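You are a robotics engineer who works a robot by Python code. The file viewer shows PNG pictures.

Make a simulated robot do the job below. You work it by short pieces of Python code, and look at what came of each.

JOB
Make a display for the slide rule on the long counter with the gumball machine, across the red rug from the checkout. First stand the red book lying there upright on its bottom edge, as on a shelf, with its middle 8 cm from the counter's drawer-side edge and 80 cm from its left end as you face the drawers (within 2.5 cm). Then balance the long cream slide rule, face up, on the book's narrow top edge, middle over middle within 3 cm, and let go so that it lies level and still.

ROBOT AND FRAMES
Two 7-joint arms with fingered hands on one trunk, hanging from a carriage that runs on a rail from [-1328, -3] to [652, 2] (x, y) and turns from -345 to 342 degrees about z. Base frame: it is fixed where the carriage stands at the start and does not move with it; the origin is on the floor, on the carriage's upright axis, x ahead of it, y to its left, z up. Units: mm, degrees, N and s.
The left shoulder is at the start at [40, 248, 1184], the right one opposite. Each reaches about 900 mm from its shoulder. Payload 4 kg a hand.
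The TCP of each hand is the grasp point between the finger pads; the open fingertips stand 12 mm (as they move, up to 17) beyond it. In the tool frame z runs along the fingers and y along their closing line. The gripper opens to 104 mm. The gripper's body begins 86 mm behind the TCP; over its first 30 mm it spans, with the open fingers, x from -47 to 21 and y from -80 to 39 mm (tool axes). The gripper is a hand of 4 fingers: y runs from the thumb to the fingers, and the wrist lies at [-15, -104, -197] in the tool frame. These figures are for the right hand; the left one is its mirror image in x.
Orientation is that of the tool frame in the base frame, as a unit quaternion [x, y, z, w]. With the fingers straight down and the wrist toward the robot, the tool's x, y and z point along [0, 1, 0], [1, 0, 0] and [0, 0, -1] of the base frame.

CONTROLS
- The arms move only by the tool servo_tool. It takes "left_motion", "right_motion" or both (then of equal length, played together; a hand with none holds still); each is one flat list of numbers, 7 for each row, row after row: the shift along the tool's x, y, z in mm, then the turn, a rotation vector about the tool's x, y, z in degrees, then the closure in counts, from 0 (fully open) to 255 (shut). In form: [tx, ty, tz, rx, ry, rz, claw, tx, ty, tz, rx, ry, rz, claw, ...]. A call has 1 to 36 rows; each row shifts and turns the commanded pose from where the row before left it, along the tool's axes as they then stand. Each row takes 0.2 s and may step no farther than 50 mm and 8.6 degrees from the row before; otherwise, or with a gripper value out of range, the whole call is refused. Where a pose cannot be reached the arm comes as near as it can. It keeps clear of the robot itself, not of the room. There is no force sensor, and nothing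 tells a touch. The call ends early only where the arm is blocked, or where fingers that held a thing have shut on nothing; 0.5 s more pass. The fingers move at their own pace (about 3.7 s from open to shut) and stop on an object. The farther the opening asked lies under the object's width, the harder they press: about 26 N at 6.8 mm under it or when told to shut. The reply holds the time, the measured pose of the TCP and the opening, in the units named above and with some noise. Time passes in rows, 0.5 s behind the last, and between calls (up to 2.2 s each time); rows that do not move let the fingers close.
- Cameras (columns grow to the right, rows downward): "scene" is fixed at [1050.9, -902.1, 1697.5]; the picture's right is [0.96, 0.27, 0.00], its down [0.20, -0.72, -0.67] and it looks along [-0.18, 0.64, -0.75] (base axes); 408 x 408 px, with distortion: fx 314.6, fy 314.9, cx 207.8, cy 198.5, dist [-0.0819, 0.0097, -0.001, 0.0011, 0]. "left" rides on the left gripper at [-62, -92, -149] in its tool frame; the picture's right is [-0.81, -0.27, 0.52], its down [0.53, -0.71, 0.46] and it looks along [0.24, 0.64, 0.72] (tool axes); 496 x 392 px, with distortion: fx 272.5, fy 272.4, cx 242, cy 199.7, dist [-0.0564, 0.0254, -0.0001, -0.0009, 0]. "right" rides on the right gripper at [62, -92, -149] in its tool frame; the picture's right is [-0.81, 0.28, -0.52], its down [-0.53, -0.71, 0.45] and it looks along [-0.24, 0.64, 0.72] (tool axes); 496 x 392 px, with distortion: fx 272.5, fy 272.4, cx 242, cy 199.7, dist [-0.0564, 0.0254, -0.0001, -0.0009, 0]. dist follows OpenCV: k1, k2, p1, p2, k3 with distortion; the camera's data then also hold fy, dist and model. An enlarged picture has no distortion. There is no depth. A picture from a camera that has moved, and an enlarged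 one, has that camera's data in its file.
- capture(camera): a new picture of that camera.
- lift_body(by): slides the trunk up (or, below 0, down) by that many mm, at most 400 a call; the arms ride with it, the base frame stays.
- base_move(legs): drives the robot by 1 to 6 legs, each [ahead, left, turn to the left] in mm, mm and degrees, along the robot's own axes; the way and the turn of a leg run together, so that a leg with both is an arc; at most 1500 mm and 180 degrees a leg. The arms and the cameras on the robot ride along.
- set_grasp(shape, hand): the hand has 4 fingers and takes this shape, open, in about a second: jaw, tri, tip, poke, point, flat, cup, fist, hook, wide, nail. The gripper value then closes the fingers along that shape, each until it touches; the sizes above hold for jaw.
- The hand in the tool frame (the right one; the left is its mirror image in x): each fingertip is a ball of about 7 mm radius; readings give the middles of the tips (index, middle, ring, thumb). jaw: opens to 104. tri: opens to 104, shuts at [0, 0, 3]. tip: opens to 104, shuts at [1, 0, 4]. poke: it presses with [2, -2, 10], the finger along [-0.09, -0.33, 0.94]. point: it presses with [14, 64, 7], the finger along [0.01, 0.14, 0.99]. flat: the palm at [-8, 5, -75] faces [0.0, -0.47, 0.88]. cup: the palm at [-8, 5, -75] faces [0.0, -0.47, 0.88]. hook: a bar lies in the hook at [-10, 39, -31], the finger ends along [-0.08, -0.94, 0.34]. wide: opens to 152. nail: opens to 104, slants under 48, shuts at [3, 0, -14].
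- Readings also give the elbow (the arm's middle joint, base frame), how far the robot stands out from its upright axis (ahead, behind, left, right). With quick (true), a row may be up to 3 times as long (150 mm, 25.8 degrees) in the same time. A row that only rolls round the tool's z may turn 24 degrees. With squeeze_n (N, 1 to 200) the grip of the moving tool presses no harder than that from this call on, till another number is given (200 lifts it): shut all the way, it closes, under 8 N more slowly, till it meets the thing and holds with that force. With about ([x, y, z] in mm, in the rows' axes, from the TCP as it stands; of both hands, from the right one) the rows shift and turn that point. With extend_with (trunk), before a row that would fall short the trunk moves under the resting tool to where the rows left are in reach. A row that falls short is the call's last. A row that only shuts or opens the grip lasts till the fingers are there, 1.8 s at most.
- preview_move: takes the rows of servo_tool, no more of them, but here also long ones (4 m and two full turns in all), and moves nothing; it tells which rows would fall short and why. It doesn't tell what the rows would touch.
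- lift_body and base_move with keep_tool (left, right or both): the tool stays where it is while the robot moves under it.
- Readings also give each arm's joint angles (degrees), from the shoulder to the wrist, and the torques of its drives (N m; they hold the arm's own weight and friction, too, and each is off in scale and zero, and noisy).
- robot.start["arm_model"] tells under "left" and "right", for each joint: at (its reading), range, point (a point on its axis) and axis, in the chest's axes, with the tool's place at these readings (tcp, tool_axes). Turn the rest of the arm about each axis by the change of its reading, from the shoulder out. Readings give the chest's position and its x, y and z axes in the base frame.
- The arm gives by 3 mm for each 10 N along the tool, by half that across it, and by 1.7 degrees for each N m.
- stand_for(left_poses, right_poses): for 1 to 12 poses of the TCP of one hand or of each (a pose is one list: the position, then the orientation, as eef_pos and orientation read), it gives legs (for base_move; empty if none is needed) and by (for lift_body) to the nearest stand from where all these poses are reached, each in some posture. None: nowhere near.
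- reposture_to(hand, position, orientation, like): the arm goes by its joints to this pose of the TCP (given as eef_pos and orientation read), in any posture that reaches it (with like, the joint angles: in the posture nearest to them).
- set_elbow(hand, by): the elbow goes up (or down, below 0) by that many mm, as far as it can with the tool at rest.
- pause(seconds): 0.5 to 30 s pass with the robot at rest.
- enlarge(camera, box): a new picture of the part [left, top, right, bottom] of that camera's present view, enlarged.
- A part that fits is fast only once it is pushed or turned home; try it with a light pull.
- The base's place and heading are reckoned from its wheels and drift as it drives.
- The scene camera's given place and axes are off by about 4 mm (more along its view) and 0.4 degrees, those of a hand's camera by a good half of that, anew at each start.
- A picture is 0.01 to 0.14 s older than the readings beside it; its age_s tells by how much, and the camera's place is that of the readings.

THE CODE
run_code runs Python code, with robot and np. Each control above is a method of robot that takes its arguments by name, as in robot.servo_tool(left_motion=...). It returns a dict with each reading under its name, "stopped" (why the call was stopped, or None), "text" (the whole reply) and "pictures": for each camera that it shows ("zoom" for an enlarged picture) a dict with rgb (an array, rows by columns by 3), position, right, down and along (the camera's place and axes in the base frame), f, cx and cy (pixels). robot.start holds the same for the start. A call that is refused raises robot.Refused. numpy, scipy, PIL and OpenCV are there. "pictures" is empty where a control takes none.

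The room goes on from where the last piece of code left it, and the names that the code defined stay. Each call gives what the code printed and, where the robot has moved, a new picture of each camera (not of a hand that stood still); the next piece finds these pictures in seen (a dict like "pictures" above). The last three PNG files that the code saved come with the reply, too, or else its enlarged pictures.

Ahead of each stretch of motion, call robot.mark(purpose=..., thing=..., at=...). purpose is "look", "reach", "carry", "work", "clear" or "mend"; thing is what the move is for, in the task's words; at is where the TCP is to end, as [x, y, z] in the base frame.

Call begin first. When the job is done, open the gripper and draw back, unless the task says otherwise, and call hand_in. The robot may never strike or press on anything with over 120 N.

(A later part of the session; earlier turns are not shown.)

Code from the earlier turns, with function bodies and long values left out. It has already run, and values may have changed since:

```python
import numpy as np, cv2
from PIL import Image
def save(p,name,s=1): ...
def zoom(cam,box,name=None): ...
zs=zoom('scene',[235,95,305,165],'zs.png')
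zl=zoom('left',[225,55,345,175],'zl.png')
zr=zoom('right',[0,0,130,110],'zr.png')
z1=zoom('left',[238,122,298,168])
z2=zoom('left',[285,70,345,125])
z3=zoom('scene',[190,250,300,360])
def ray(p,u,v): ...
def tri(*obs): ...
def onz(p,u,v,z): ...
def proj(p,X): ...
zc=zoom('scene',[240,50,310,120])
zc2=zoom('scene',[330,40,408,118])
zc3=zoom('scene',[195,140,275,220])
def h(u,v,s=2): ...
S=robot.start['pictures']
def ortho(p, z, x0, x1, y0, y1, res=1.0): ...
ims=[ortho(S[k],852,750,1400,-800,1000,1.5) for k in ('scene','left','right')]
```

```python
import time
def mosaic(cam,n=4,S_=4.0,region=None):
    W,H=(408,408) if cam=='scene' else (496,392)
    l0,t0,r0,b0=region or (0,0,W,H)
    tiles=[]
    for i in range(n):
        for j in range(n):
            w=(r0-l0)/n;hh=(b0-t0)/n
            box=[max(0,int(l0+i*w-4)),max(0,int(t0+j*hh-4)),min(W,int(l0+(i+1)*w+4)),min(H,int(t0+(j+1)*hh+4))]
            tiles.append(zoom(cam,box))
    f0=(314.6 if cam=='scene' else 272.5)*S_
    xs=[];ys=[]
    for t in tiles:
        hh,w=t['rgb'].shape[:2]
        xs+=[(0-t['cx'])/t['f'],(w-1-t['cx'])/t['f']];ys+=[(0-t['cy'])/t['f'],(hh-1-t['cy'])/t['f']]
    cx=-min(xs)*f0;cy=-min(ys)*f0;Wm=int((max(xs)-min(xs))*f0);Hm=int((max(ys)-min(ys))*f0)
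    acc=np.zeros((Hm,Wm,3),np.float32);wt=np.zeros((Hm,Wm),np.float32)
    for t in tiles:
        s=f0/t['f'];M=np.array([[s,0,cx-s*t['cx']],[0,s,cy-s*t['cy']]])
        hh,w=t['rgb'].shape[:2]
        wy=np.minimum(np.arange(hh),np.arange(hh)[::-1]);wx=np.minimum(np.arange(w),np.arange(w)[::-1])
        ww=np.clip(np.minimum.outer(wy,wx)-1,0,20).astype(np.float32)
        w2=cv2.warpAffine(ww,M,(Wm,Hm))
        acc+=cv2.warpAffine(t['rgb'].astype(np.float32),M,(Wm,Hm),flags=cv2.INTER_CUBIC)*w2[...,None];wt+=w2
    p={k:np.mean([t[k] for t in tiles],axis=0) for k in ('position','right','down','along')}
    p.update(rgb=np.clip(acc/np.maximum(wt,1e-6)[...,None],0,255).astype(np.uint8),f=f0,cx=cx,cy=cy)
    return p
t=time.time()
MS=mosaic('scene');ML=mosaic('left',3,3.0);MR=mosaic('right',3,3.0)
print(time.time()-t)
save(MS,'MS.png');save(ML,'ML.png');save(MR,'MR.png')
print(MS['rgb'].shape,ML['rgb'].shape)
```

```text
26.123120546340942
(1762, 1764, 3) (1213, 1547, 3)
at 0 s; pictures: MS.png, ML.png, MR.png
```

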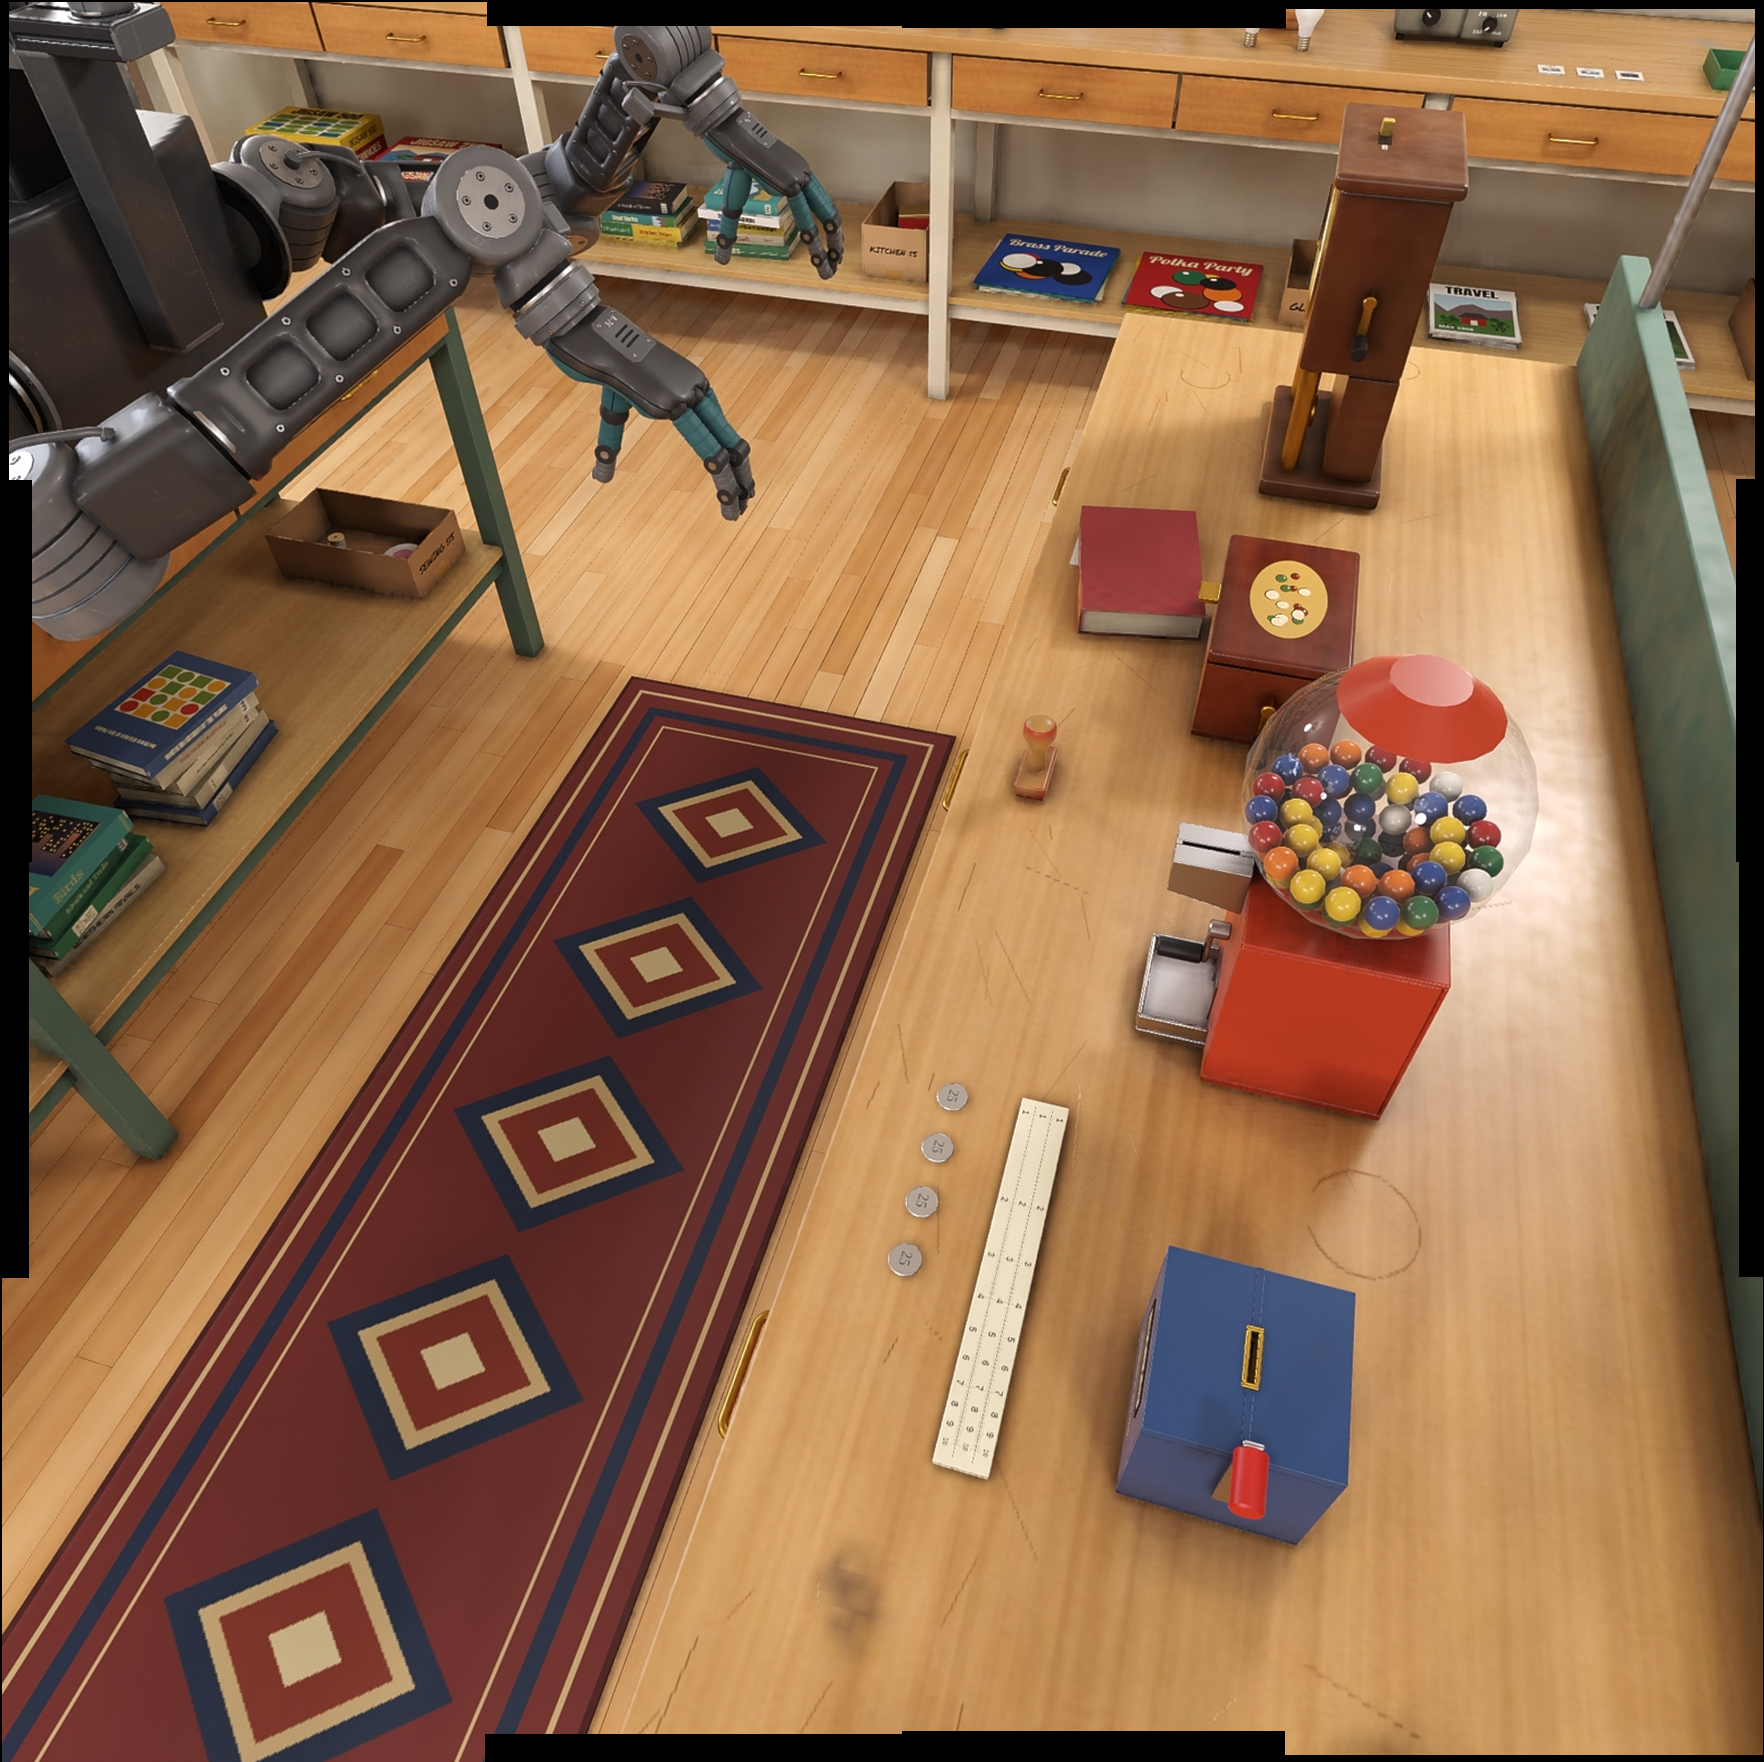

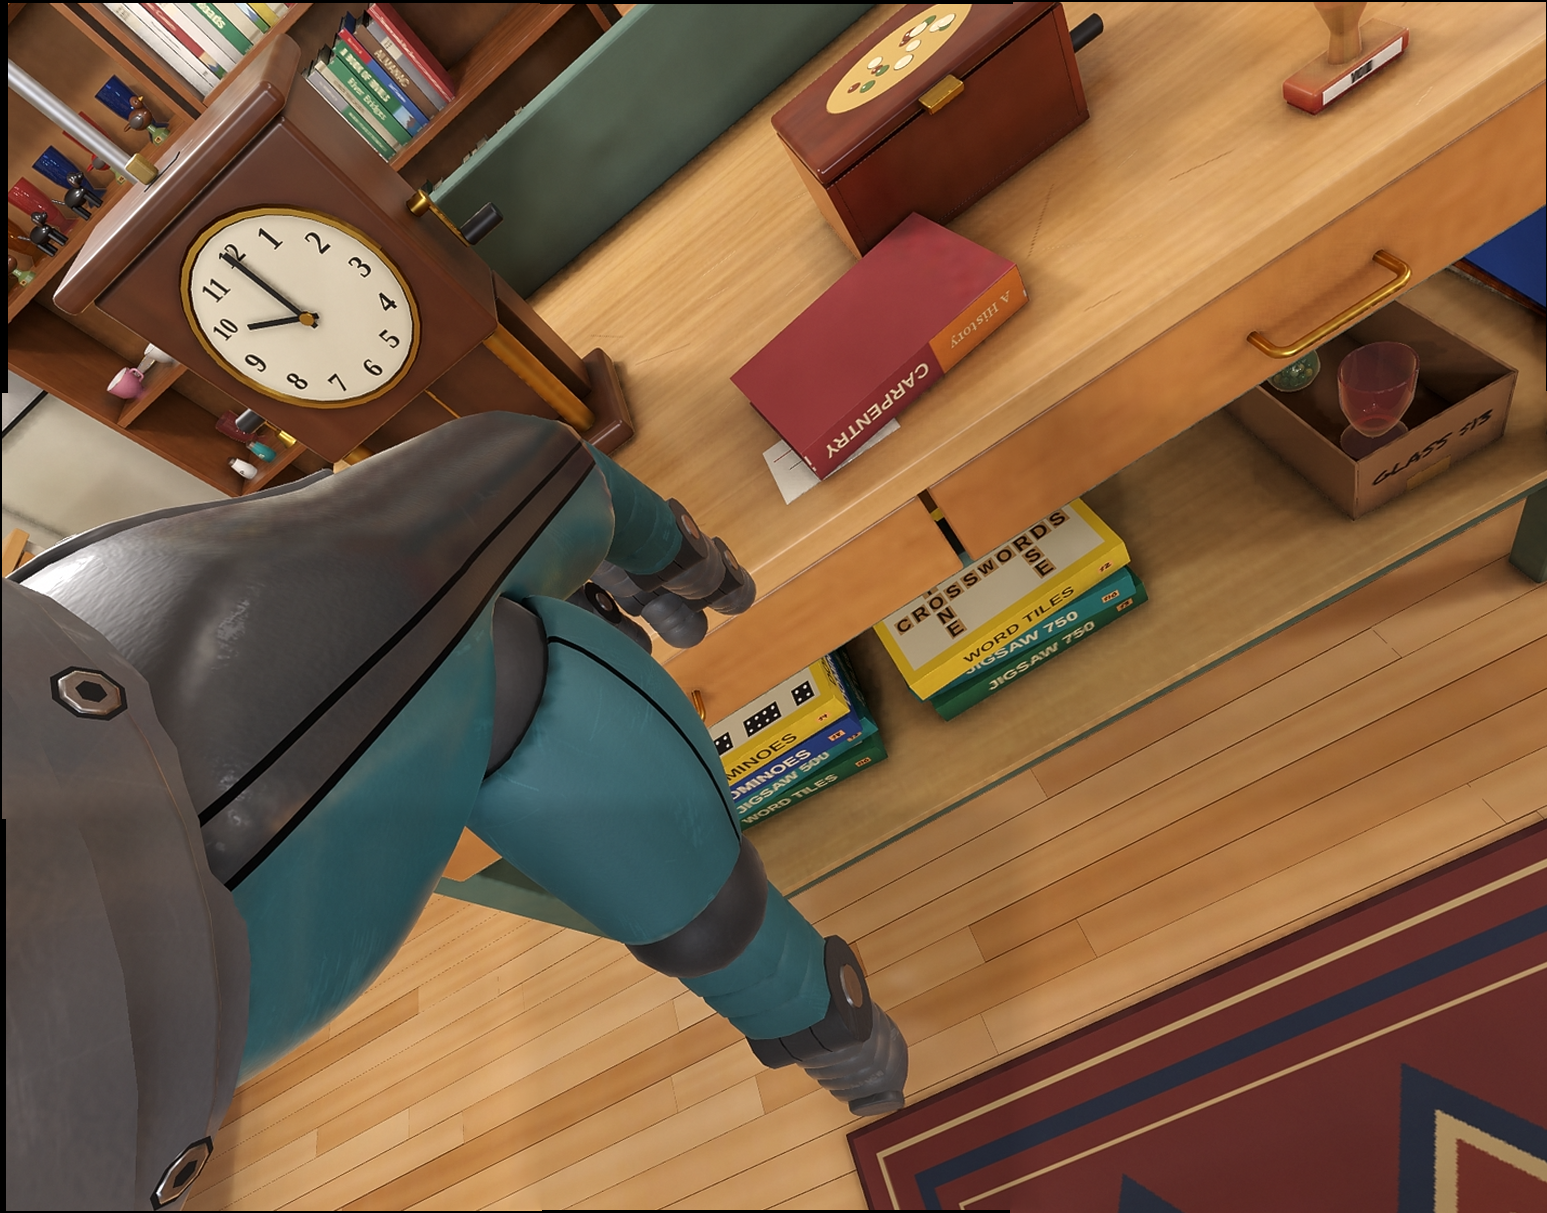

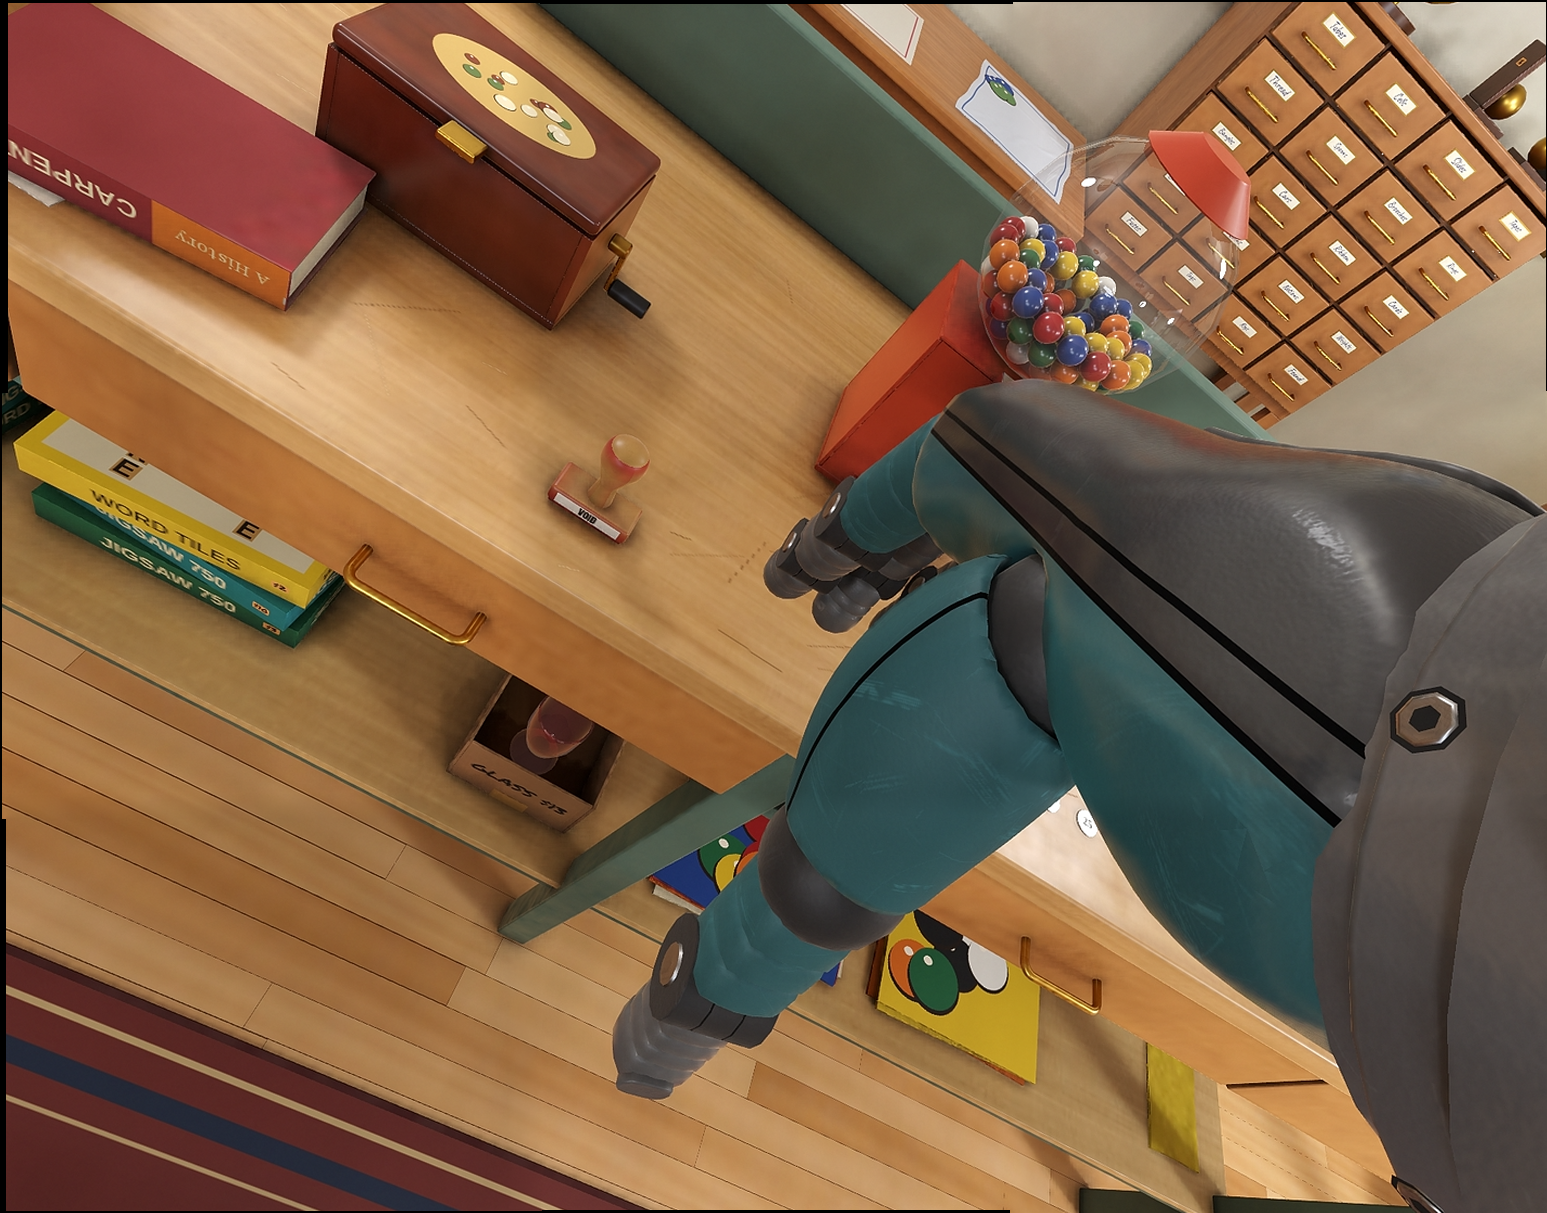

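```python
from scipy.spatial.transform import Rotation as Rot, Slerp
from scipy.optimize import least_squares
def segs(p,minlen=50):
    g=cv2.cvtColor(p['rgb'],cv2.COLOR_RGB2GRAY)
    L=cv2.createLineSegmentDetector(cv2.LSD_REFINE_ADV).detect(g)[0].reshape(-1,4)
    ln=np.hypot(L[:,0]-L[:,2],L[:,1]-L[:,3]);k=ln>minlen
    L=L[k];ln=ln[k]
    a=np.array([ray(p,*l[:2])[1] for l in L]);b=np.array([ray(p,*l[2:])[1] for l in L])
    return L,ln,a,b
def manh(p,minlen=50,draw=None):
    L,ln,a,b=segs(p,minlen)
    n=np.cross(a,b);n/=np.linalg.norm(n,axis=1)[:,None];m=a+b;m/=np.linalg.norm(m,axis=1)[:,None]
    w=np.zeros(3)
    for th in (1.5,0.8,0.4,0.3):
        R=Rot.from_rotvec(w)
        e=R.apply(n)/np.sqrt(1-R.apply(m)**2)
        ax=np.abs(e).argmin(1);ok=np.abs(e).min(1)<np.radians(th)
        def f(w):
            R=Rot.from_rotvec(w);e=R.apply(n)/np.sqrt(1-R.apply(m)**2)
            return (e[np.arange(len(e)),ax]*np.minimum(ln,400)**1.25/100**.25)[ok]
        s=least_squares(f,w,loss='soft_l1',f_scale=0.2);w=s.x
    sd=np.sqrt(np.diag(np.linalg.inv(s.jac.T@s.jac)))*np.std(s.fun)
    print('rot',np.degrees(w),'sd',np.degrees(sd),'n',[int((ok&(ax==i)).sum()) for i in range(3)],'rms',np.std(s.fun))
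    if draw:
        im=p['rgb'].copy()
        for l,i,o in zip(L,ax,ok):
            if o: cv2.line(im,tuple(l[:2].astype(int)),tuple(l[2:].astype(int)),[(255,0,0),(0,255,0),(0,0,255)][i],3)
        Image.fromarray(im).resize((im.shape[1]//2,im.shape[0]//2)).save(draw)
    return w
def corr(p,w,dt=(0,0,0)):
    q=dict(p);R=Rot.from_rotvec(w)
    for k in ('right','down','along'): q[k]=R.apply(p[k])
    q['position']=np.array(p['position'])+np.array(dt);return q
wS=manh(MS,draw='a.png');wL=manh(ML,draw='b.png');wR=manh(MR,draw='c.png')
cs,cl,cr=corr(zs,wS),corr(zl,wL),corr(zr,wR)
print('top spine head',tri((cs,99,249),(cl,380.5,93.5),(cr,334,304)))
print('top fore head',tri((cs,277,260),(cl,274,39),(cr,431,193)))
print('top spine foot',tri((cs,100.5,101.5),(cl,155,295)))
print('top fore foot',tri((cs,263,110),(cl,80,213.5)))
print('bot spine head',tri((cs,95,284),(cl,394,132),(cr,328,349)))
```

```text
rot [ 0.314  0.345 -0.091] sd [0.014 0.009 0.008] n [78, 139, 33] rms 0.23205019364822432
rot [-0.145  0.175  0.003] sd [0.011 0.033 0.006] n [9, 124, 46] rms 0.20832248177099721
rot [-0.07  -0.063 -0.245] sd [0.016 0.05  0.007] n [9, 142, 34] rms 0.26579712762002383
top spine head (array([935.7, 180.8, 891.7]), [2.0, 3.7, 1.9])
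top fore head (array([1063.4,  202.4,  891.4]), [1.6, 3.7, 2.2])
top spine foot (array([902.1, 372.4, 890.3]), [3.3, 3.3])
top fore foot (array([1030.4,  393.8,  891.5]), [2.4, 2.4])
bot spine head (array([935.6, 181.2, 858.4]), [2.6, 3.9, 1.3])
at 0 s; pictures: a.png, b.png, c.png
```

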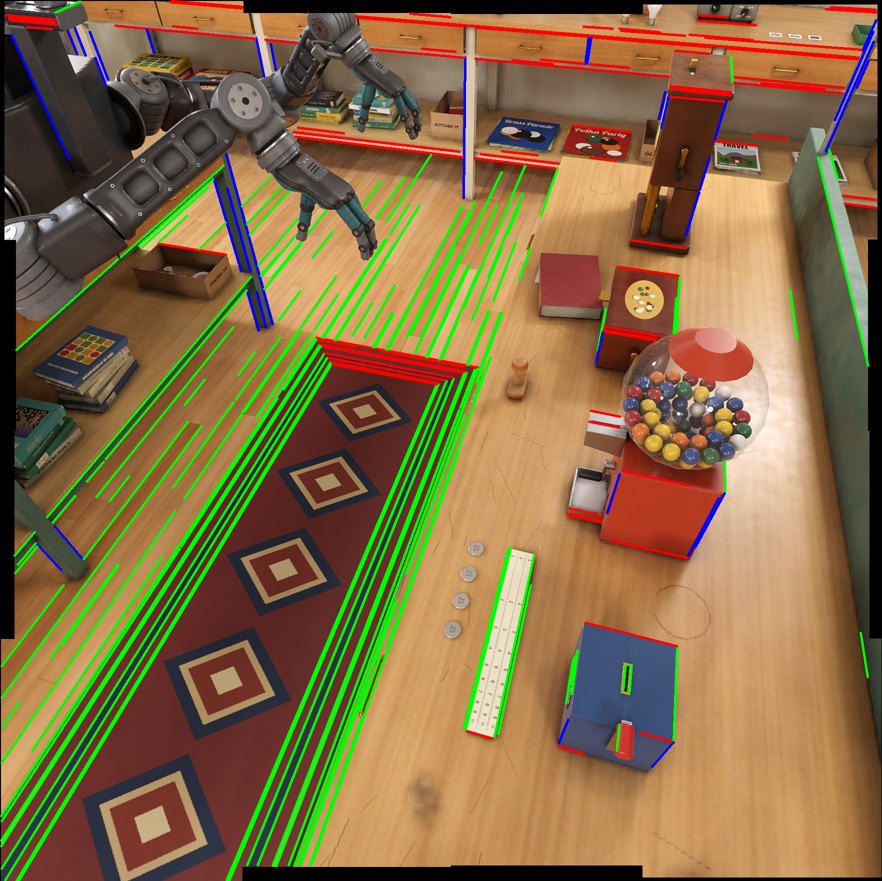

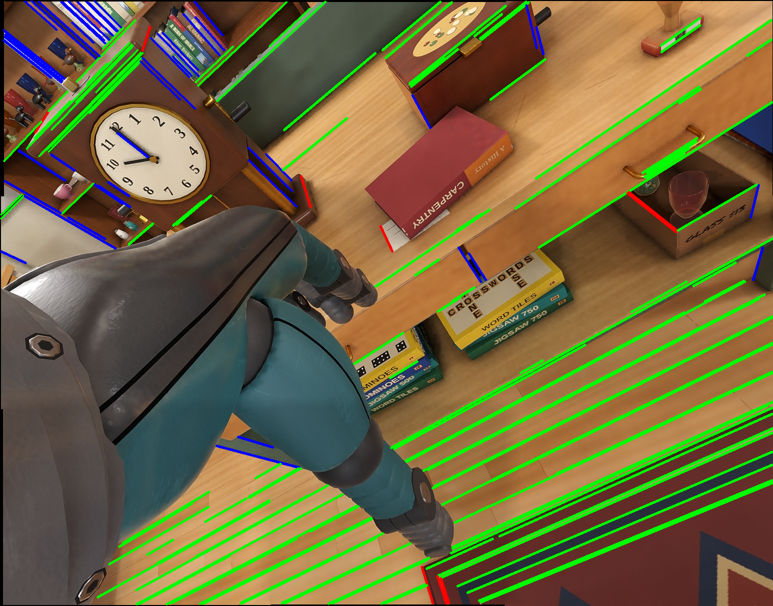

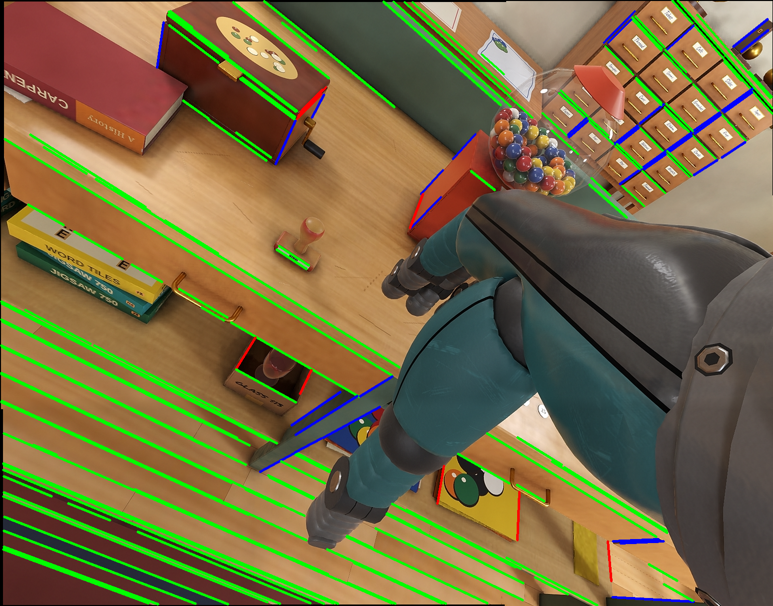

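```python
obs={
'tsh':[('s',zs,99,249),('l',zl,380.5,93.5),('r',zr,334,304)],
'tfh':[('s',zs,277,260),('l',zl,274,39),('r',zr,431,193)],
'tsf':[('s',zs,100.5,101.5),('l',z1,*h(303,387))],
'tff':[('s',zs,263,110),('l',zl,80,213.5)],
'bsh':[('s',zs,95,284),('l',zl,394,132),('r',zr,328,349)],
'rug':[('s',MS,632,677),('l',ML,847,1135)],
'mb':[('s',MS,1191,735),('l',ML,1089,117),('r',MR,551,330)],
'coin':[('s',MS,937,1147.5),('r',MR,1087,822)],
'card':[('s',zs,83,186),('l',z1,*h(846,240)),('r',zr,61,231)],
'dot':[('s',MS,1295,576),('l',ML,853,87),('r',MR,471,58)],
}
obs.pop('dot')
W0={'s':wS,'l':wL,'r':wR};SDW={'s':[.02,.02,.02],'l':[.03,.05,.03],'r':[.03,.07,.03]}
names=list(obs)
X0=np.array([tri(*[(corr(p,W0[c]),u,v) for c,p,u,v in obs[n]])[0] for n in names])
def f(x):
    C={c:(x[6*i:6*i+3],x[6*i+3:6*i+6]) for i,c in enumerate('slr')};X=x[18:].reshape(-1,3);r=[]
    for c in 'slr':
        r+=list(C[c][0]/np.radians(SDW[c]))+list(C[c][1]/(4 if c=='s' else 2))
    for n,P in zip(names,X):
        for c,p,u,v in obs[n]:
            q=corr(p,W0[c]+C[c][0],C[c][1]);r+=list((proj(q,P)[0]-[u,v])/q['f']/0.0008)
    r.append((X[names.index('rug')][2]-4)/3)
    return np.array(r)
s=least_squares(f,np.r_[np.zeros(18),X0.ravel()],x_scale='jac')
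CAL={c:(W0[c]+s.x[6*i:6*i+3],s.x[6*i+3:6*i+6]) for i,c in enumerate('slr')}
for c in CAL: print(c,np.degrees(CAL[c][0]),CAL[c][1])
PT=dict(zip(names,s.x[18:].reshape(-1,3)))
for n in PT: print(n,PT[n])
print(np.round(s.fun,1))
cS=lambda p:corr(p,*CAL['s'])
Z=PT['card'][2]
print('corner',onz(cS(zc),*h(266,185),Z),'end',onz(cS(zc),*h(755,243),Z),onz(cS(zc2),*h(30,381),Z),onz(cS(zc2),*h(415,429),Z))
print('edge',onz(cS(zc),*h(110,618),Z),onz(cS(zc3),*h(300,330),Z),onz(cS(zc3),*h(245,487),Z),onz(cS(MS),725,1438,Z))
print('rule',[onz(cS(z3),*h(*q),Z+6) for q in [(350,66),(432,84),(290,739),(190,712)]])
print('stamp',tri((cS(MS),1040,724),(corr(MR,*CAL['r']),627,450)))
print('mbox top',tri((cS(MS),1210,652),(corr(MR,*CAL['r']),600,222)),tri((cS(MS),1232,536),(corr(MR,*CAL['r']),336,25),(corr(ML,*CAL['l']),825,170)))
print('clock top',tri((cS(MS),1336,180),(corr(ML,*CAL['l']),270,85)))
z4=zoom('scene',[205,325,245,365]); save(z4,'z4.png',2)
z5=zoom('right',[75,45,125,105]); save(z5,'z5.png',2)
```

```text
s [ 0.546 -0.043 -0.936] [ 74.473 -46.022 -83.026]
l [-0.714  2.131  1.234] [-85.381  31.767  55.28 ]
r [-0.363  0.178  0.277] [ 66.763 -20.261 -80.261]
tsh [1018.867  173.616  785.943]
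tfh [1164.162  203.46   782.604]
tsf [993.226 433.272 751.61 ]
tff [1138.935  461.598  765.44 ]
bsh [1019.392  174.924  745.775]
rug [445.95  855.445 106.91 ]
mb [1151.1     29.547  769.341]
coin [1010.219 -527.615  808.847]
card [1007.648  332.183  712.951]
[ 11.6 -19.4 -42.3  18.6 -11.5 -20.8 -19.   39.1  41.  -42.7  15.9  27.6  -9.8   3.4  17.4  33.4 -10.1 -40.1 -10.8   0.2 -14.3  -5.7   1.3   7.
   1.8   0.1   6.7   5.    1.5  -4.9   0.2  -0.2   0.1   0.1   8.9 -11.2   8.1   4.2 -11.    4.7 -19.4 -12.9  -2.3  11.1 164.4 -34.8  55.2  42.3
 -16.1  -6.5 -16.1   9.   17.3   4.8 -43.3  16.7  -4.6 -34.1   7.2  15.   -9.  -21.5 -11.4   9.5  34.3]
corner [ 963.664 1064.401  712.951] end [1237.844 1064.385  712.951] [1403.893 1065.857  712.951] [1641.325 1062.505  712.951]
edge [956.101 581.283 712.951] [948.391   6.957 712.951] [947.454 -86.949 712.951] [ 939.325 -705.661  712.951]
rule [array([1083.926, -395.495,  718.951]), array([1121.988, -395.137,  718.951]), array([1118.135, -685.005,  718.951]), array([1079.797, -685.388,  718.951])]
stamp (array([1026. ,  -62.7,  824.6]), [1.4, 1.4])
mbox top (array([1168.8,   42.7,  860.5]), [1.1, 1.1]) (array([1178.,  258.,  861.]), [10.5, 8.3, 18.7])
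clock top (array([1210.1,  601.2, 1158.6]), [63.5, 63.5])
at 0 s; pictures: z4.png, z5.png
```

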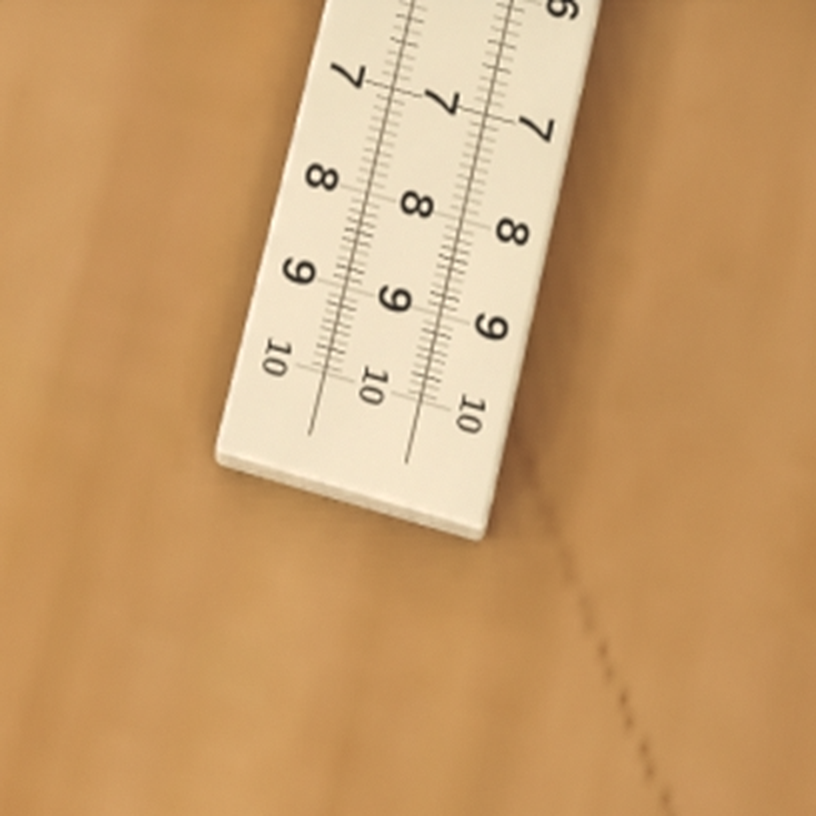

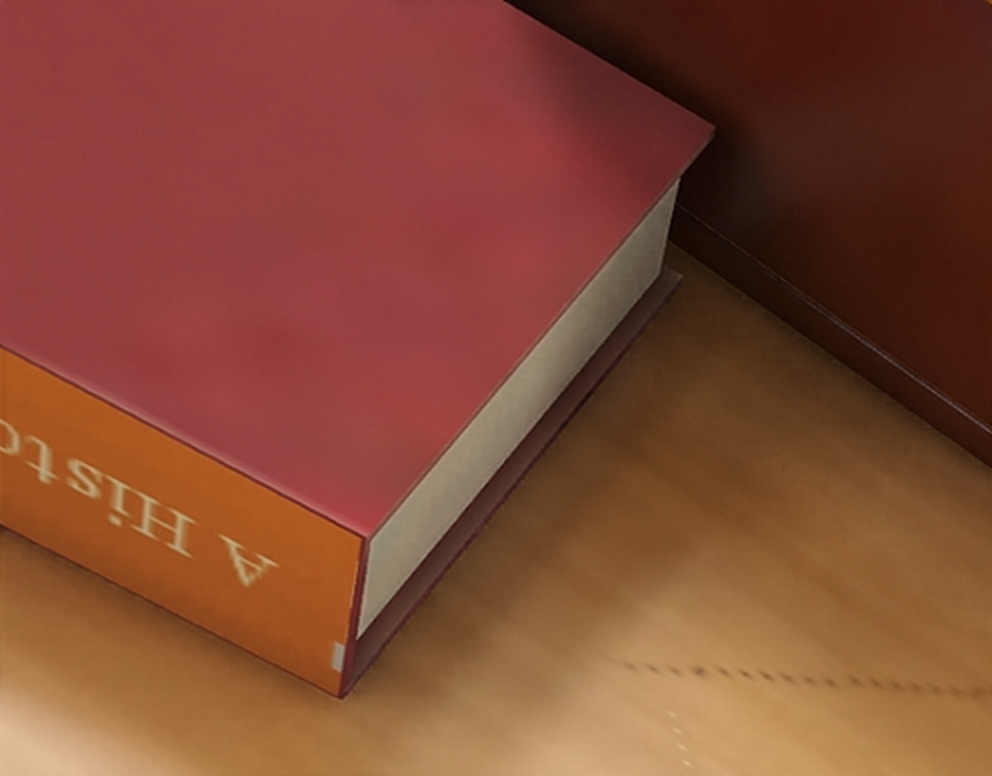

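```python
obs['rug']=[('s',zc3,*h(266,297)),('l',ML,847,1135)]
X0=np.array([tri(*[(corr(p,W0[c]),u,v) for c,p,u,v in obs[n]])[0] for n in names])
s=least_squares(f,np.r_[np.zeros(18),X0.ravel()],x_scale='jac',loss='soft_l1',f_scale=2)
CAL={c:(W0[c]+s.x[6*i:6*i+3],s.x[6*i+3:6*i+6]) for i,c in enumerate('slr')}
for c in CAL: print(c,np.degrees(CAL[c][0]),CAL[c][1])
PT=dict(zip(names,s.x[18:].reshape(-1,3)))
for n in PT: print(n,PT[n])
print(np.round(s.fun,1))
Z=PT['card'][2]
print('corner',onz(cS(zc),*h(266,185),Z),'end',onz(cS(zc),*h(755,243),Z),onz(cS(zc2),*h(30,381),Z),onz(cS(zc2),*h(415,429),Z))
print('edge',onz(cS(zc),*h(110,618),Z),onz(cS(zc3),*h(300,330),Z),onz(cS(zc3),*h(245,487),Z),onz(cS(MS),725,1438,Z))
print('rule',[onz(cS(z3),*h(*q),Z+6) for q in [(350,66),(432,84),(290,739),(190,712)]])
print('stamp',tri((cS(MS),1040,724),(corr(MR,*CAL['r']),627,450)))
print('mbox top',tri((cS(MS),1210,652),(corr(MR,*CAL['r']),600,222)),tri((cS(MS),1232,536),(corr(MR,*CAL['r']),336,25),(corr(ML,*CAL['l']),825,170)))
print('clock top',tri((cS(MS),1336,180),(corr(ML,*CAL['l']),270,85)))
print('latch',tri((cS(MS),1201,582),(corr(MR,*CAL['r']),437,132)),tri((cS(MS),1199,596),(corr(MR,*CAL['r']),475,159)))
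print('crank',tri((cS(MS),1358,352),(corr(ML,*CAL['l']),497,212)))
for th in (4,6,8,10):
    P=onz(cS(z4),*h(350,503),Z); print(th,proj(cS(z4),P+[0,0,th])*2)
```

```text
s [ 0.312  0.343 -0.1  ] [ -8.857 -12.859   9.482]
l [-0.139  0.187  0.009] [ 0.509 -0.227  0.934]
r [-0.074 -0.032 -0.221] [ 1.009  2.197 -6.277]
tsh [928.553 179.919 894.862]
tfh [1055.697  201.767  893.678]
tsf [894.098 368.842 896.89 ]
tff [1022.258  391.626  895.815]
bsh [928.955 180.178 861.28 ]
rug [638.586 897.427   6.247]
mb [1064.146   53.65   861.673]
coin [ 906.58  -489.026  900.823]
card [897.443 301.227 860.848]
[ -0.1  -0.1  -0.4  -2.2  -3.2   2.4   0.2   0.2   0.2   0.3  -0.1   0.5  -0.1   0.4   0.8   0.5   1.1  -3.1   1.1  -0.9   0.1  -0.1  -0.2   0.4
  -0.3  -0.4  -0.3   0.1   0.3   0.2  -0.2   0.2  -0.1  -0.1  -0.5   0.7  -0.4  -0.2   1.2  -0.    0.2  -0.4  -0.5   0.3   0.6   0.8  -0.1   0.3
   0.1  -2.7  -0.2   0.8   1.3   0.5 -51.1   0.7  -0.2  -2.1   1.2   0.7   0.6  -0.3  -0.5  -0.2   0.7]
corner [858.391 953.714 860.848] end [1113.592  953.642  860.848] [1267.623  954.961  860.848] [1487.298  951.83   860.848]
edge [857.537 506.766 860.848] [857.717 -27.094 860.848] [ 858.051 -114.644  860.848] [ 858.414 -693.351  860.848]
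rule [array([ 990.083, -401.657,  866.848]), array([1025.71 , -400.948,  866.848]), array([1026.057, -671.937,  866.848]), array([ 990.124, -672.751,  866.848])]
stamp (array([928.3, -43.9, 927.4]), [2.6, 2.6])
mbox top (array([1065.4,   55.1,  962.7]), [1.0, 1.0]) (array([1064.4,  246.9,  963.4]), [1.5, 1.4, 1.8])
clock top (array([1095.4,  509.6, 1218.1]), [1.5, 1.5])
latch (array([1043.9,  165.6,  958.7]), [0.9, 0.9]) (array([1044.5,  139.1,  959.9]), [1.6, 1.6])
crank (array([1157.3,  471.9, 1062.4]), [3.2, 3.2])
4 [[350.557 493.175]]
6 [[351.019 488.432]]
8 [[351.483 483.671]]
10 [[351.949 478.892]]
at 0 s; pictures: none, as the robot has not moved
```

```python
obs['coin']=[('s',MS,905,1259.5),('r',MR,1087,822)]
X0=np.array([tri(*[(corr(p,W0[c]),u,v) for c,p,u,v in obs[n]])[0] for n in names])
s=least_squares(f,np.r_[np.zeros(18),X0.ravel()],x_scale='jac',loss='soft_l1',f_scale=2)
CAL={c:(W0[c]+s.x[6*i:6*i+3],s.x[6*i+3:6*i+6]) for i,c in enumerate('slr')}
for c in CAL: print(c,np.degrees(CAL[c][0]),CAL[c][1])
PT=dict(zip(names,s.x[18:].reshape(-1,3)))
for n in PT: print(n,PT[n])
print(np.round(s.fun,1))
Z=PT['card'][2]
print('corner',onz(cS(zc),*h(266,185),Z),'end',onz(cS(zc),*h(755,243),Z),onz(cS(zc2),*h(30,381),Z),onz(cS(zc2),*h(415,429),Z))
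print('edge',onz(cS(zc),*h(110,618),Z),onz(cS(zc3),*h(300,330),Z),onz(cS(zc3),*h(245,487),Z),onz(cS(MS),725,1438,Z))
print('rule',[onz(cS(z3),*h(*q),Z+6) for q in [(350,66),(432,84),(290,739),(190,712)]])
st=robot.start
im=MS['rgb'].copy()
def tips(st,hand): return np.array(st[hand+'_eef_pos'])+Rot.from_quat(st[hand+'_orientation']).apply(st[hand+'_fingertips'])
big=cv2.resize(im[100:560,540:900],None,fx=2.5,fy=2.5,interpolation=cv2.INTER_CUBIC)
for hand in ('left','right'):
    for P in tips(st,hand):
        uv=(proj(cS(MS),P)[0]-[540,100]+.5)*2.5-.5;r=7*MS['f']/((P-MS['position'])@MS['along'])*2.5
        cv2.circle(big,tuple(uv.round().astype(int)),int(r),(0,255,0),1)
Image.fromarray(big).save('a.png')
```

```text
s [ 0.31   0.348 -0.084] [-3.685 -1.609  0.377]
l [-0.138  0.144 -0.003] [1.206 1.003 1.823]
r [-0.071 -0.036 -0.248] [-0.319 -0.585 -2.117]
tsh [933.285 180.14  893.1  ]
tfh [1060.96   201.944  892.489]
tsf [900.025 370.563 893.855]
tff [1027.661  393.201  893.909]
bsh [933.595 180.376 859.279]
rug [641.341 900.291   4.266]
mb [1069.52    52.524  860.158]
coin [ 943.588 -540.831  861.695]
card [901.287 302.653 859.258]
[-0.2  0.1  0.3 -0.9 -0.4  0.1  0.2 -0.6 -0.2  0.6  0.5  0.9 -0.   0.4 -0.1 -0.2 -0.3 -1.1 -0.1 -0.5 -0.2  0.1  0.2  0.2  0.3 -0.2 -0.3 -0.4 -0.3
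  0.5 -0.1  0.1 -0.1 -0.   0.1 -0.1  0.1  0.  -0.2  0.8  0.  -0.2 -0.2 -0.2 -1.2  0.7 -0.5 -0.2  0.4 -0.1  0.4  0.1 -0.1 -0.2  0.2 -0.1  0.   0.2
 -0.5 -0.1  0.1  0.4  0.3 -0.3  0.1]
corner [864.629 948.181 859.258] end [1117.546  948.131  859.258] [1270.193  949.451  859.258] [1487.886  946.368  859.258]
edge [863.9   505.253 859.258] [864.219 -23.825 859.258] [ 864.572 -110.593  859.258] [ 865.084 -684.146  859.258]
rule [array([ 995.511, -395.049,  865.258]), array([1030.819, -394.339,  865.258]), array([1031.237, -662.896,  865.258]), array([ 995.625, -663.712,  865.258])]
at 0 s; pictures: a.png
```

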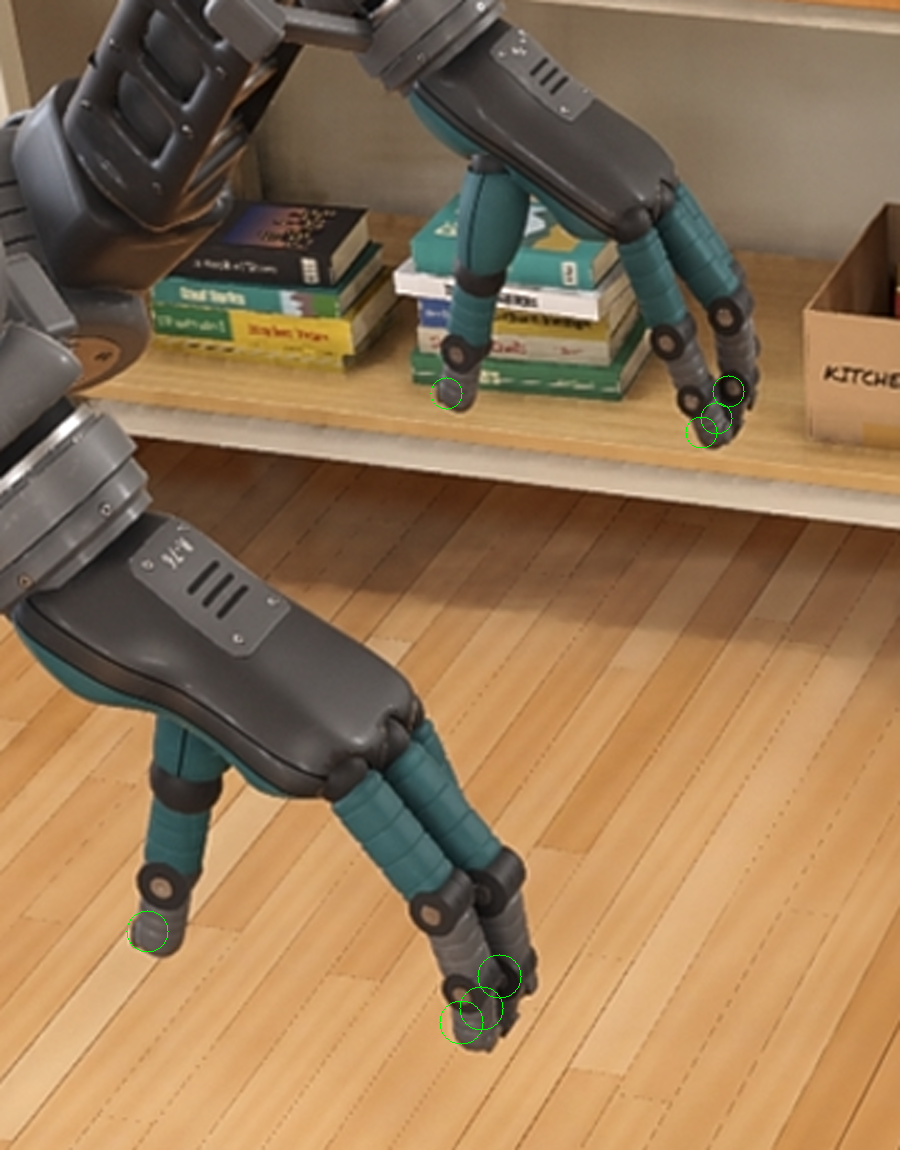

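```python
G=tri((cS(MS),1391,797),(corr(MR,*CAL['r']),1108,262));print('globe',G,140/MS['f']*((G[0]-MS['position'])@MS['along']))
print('slot',onz(cS(MS),1135,1030,859),'bank base',onz(cS(MS),1117,1492,859),onz(cS(MS),1297,1544,859),[onz(cS(MS),1143,1428,z) for z in (940,960,980)],onz(cS(MS),1169,1247,960))
AM=robot.start['arm_model']
def fk(hand,q,chest):
    m=AM[hand];R=np.eye(3);t=np.zeros(3);pts=[]
    for a,p,q0,qi in zip(m['axis'],m['point'],m['at'],q):
        a=np.array(a)/np.linalg.norm(a);p=np.array(p);pts.append(R@p+t+chest)
        Ri=Rot.from_rotvec(a*np.radians(qi-q0)).as_matrix();t=R@(p-Ri@p)+t;R=R@Ri
    return R@np.array(m['tcp'])+t+chest,Rot.from_matrix(R@np.array(m['tool_axes']).T),np.array(pts)
def ik(hand,P,R,q0,chest):
    lo,hi=np.array(AM[hand]['range']).T
    def f(q):
        p,r,_=fk(hand,q,chest);return np.r_[p-P,(r*R.inv()).as_rotvec()*300,(q-q0)*0.03]
    s=least_squares(f,np.clip(q0,lo+2.1,hi-2.1),bounds=(lo+2,hi-2));return s.x,np.linalg.norm(s.fun[:6])
DOWN=Rot.from_matrix(np.array([[0,1,0],[1,0,0],[0,0,-1]]).T)
Rz=lambda a:Rot.from_euler('z',a,degrees=True)
Rx=lambda a:Rot.from_euler('x',a,degrees=True)
Ry=lambda a:Rot.from_euler('y',a,degrees=True)
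Lp=[([980,282,960],Rz(10)*DOWN),([980,282,872],Rz(10)*DOWN),([955,240,990],Rz(5)*Rx(-45)*DOWN),([944,148,1000],Rx(-90)*DOWN),([944,148,961],Rx(-90)*DOWN),([944,250,970],Rx(-90)*DOWN)]
Rp=[([1013,-529,960],DOWN),([1013,-529,871],DOWN),([960,-200,1100],DOWN),([944,148,1100],DOWN),([944,148,1065],DOWN)]
pl=lambda L:[list(map(float,p))+list(map(float,r.as_quat())) for p,r in L]
print(robot.stand_for(left_poses=pl(Lp),right_poses=pl(Rp))['text'])
for X in (300,350):
    ch=np.array([X,0,1183.5]);print('X',X)
    for hand,L in (('left',Lp),('right',Rp)):
        q=np.array(AM[hand]['at']);p0,r0,_=fk(hand,q,ch)
        for P,R in L:
            sl=Slerp([0,1],Rot.concatenate([r0,R]))
            for t in np.linspace(0,1,6)[1:]: q,e=ik(hand,p0+(np.array(P)-p0)*t,sl(t),q,ch)
            p0,r0=np.array(P,float),R
            print(hand,P,q.round(0),round(e,1),'elbow',fk(hand,q,ch)[2][3].round(0))
```

```text
globe (array([1194.9, -265.9, 1119.2]), [1.9, 1.9]) 90.46926048951052
slot [1068.488 -306.521  859.   ] bank base [1109.139 -648.783  859.   ] [1217.741 -648.43   859.   ] [array([1112.101, -635.608,  940.   ]), array([1110.389, -642.683,  960.   ]), array([1108.677, -649.758,  980.   ])] [1110.201 -532.226  960.   ]
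legs: [[447.6, 1.1, 0.0]]
by: 0.0
X 300
left [980, 282, 960] [ 53.  36. -38.  86.  33. -83.  37.] 0.0 elbow [ 575.  422. 1038.]
left [980, 282, 872] [ 46.  35. -40.  83.  30. -73.  38.] 0.0 elbow [ 556.  418. 1009.]
left [955, 240, 990] [ 35.  38. -16.  91.  67. -64.  35.] 0.0 elbow [516. 440. 988.]
left [944, 148, 1000] [ 24.  17.  -3.  83.  95. -54.  21.] 0.0 elbow [494. 342. 912.]
left [944, 148, 961] [ 23.  15.  -2.  79.  97. -55.  14.] 0.0 elbow [489. 332. 906.]
left [944, 250, 970] [ 25.  22.   4.  72. 104. -64.  11.] 0.0 elbow [496. 373. 926.]
right [1013, -529, 960] [  96.   57. -106.   61.  -90.   44. -170.] 29.6 elbow [ 542. -504. 1196.]
right [1013, -529, 871] [  87.   54. -106.   57.  -90.   35. -170.] 30.1 elbow [ 552. -495. 1163.]
right [960, -200, 1100] [ 111.   42. -103.   88. -102.   67. -130.] 0.0 elbow [ 586. -442. 1273.]
right [944, 148, 1100] [ 108.  -11.  -99.   50. -101.   74. -116.] 0.0 elbow [ 639. -156. 1275.]
right [944, 148, 1065] [ 106.  -10. -101.   53. -103.   72. -113.] 0.0 elbow [ 644. -161. 1262.]
X 350
left [980, 282, 960] [ 47.  41. -36.  99.  35. -87.  41.] 0.0 elbow [ 594.  449. 1028.]
left [980, 282, 872] [ 40.  41. -38.  96.  30. -77.  43.] 0.0 elbow [ 572.  447. 1001.]
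left [955, 240, 990] [ 27.  44. -13. 103.  68. -63.  40.] 0.0 elbow [524. 468. 984.]
left [944, 148, 1000] [ 15.  21.  -3.  95.  96. -51.  25.] 0.0 elbow [498. 363. 898.]
left [944, 148, 961] [ 13.  19.  -2.  91.  98. -52.  17.] 0.0 elbow [491. 352. 892.]
left [944, 250, 970] [ 15.  25.   6.  84. 106. -61.  14.] 0.0 elbow [495. 389. 909.]
right [1013, -529, 960] [  99.   65. -108.   71.  -90.   45. -170.] 14.2 elbow [ 552. -531. 1201.]
right [1013, -529, 871] [  90.   63. -109.   68.  -90.   35. -170.] 13.6 elbow [ 565. -523. 1173.]
right [960, -200, 1100] [ 113.   48. -102.  100. -104.   70. -124.] 0.0 elbow [ 612. -469. 1273.]
right [944, 148, 1100] [ 110.   -5.  -98.   66. -103.   77. -106.] 0.0 elbow [ 692. -187. 1290.]
right [944, 148, 1065] [ 108.   -5. -100.   68. -105.   75. -103.] 0.0 elbow [ 697. -189. 1276.]
at 0 s; pictures: scene
```

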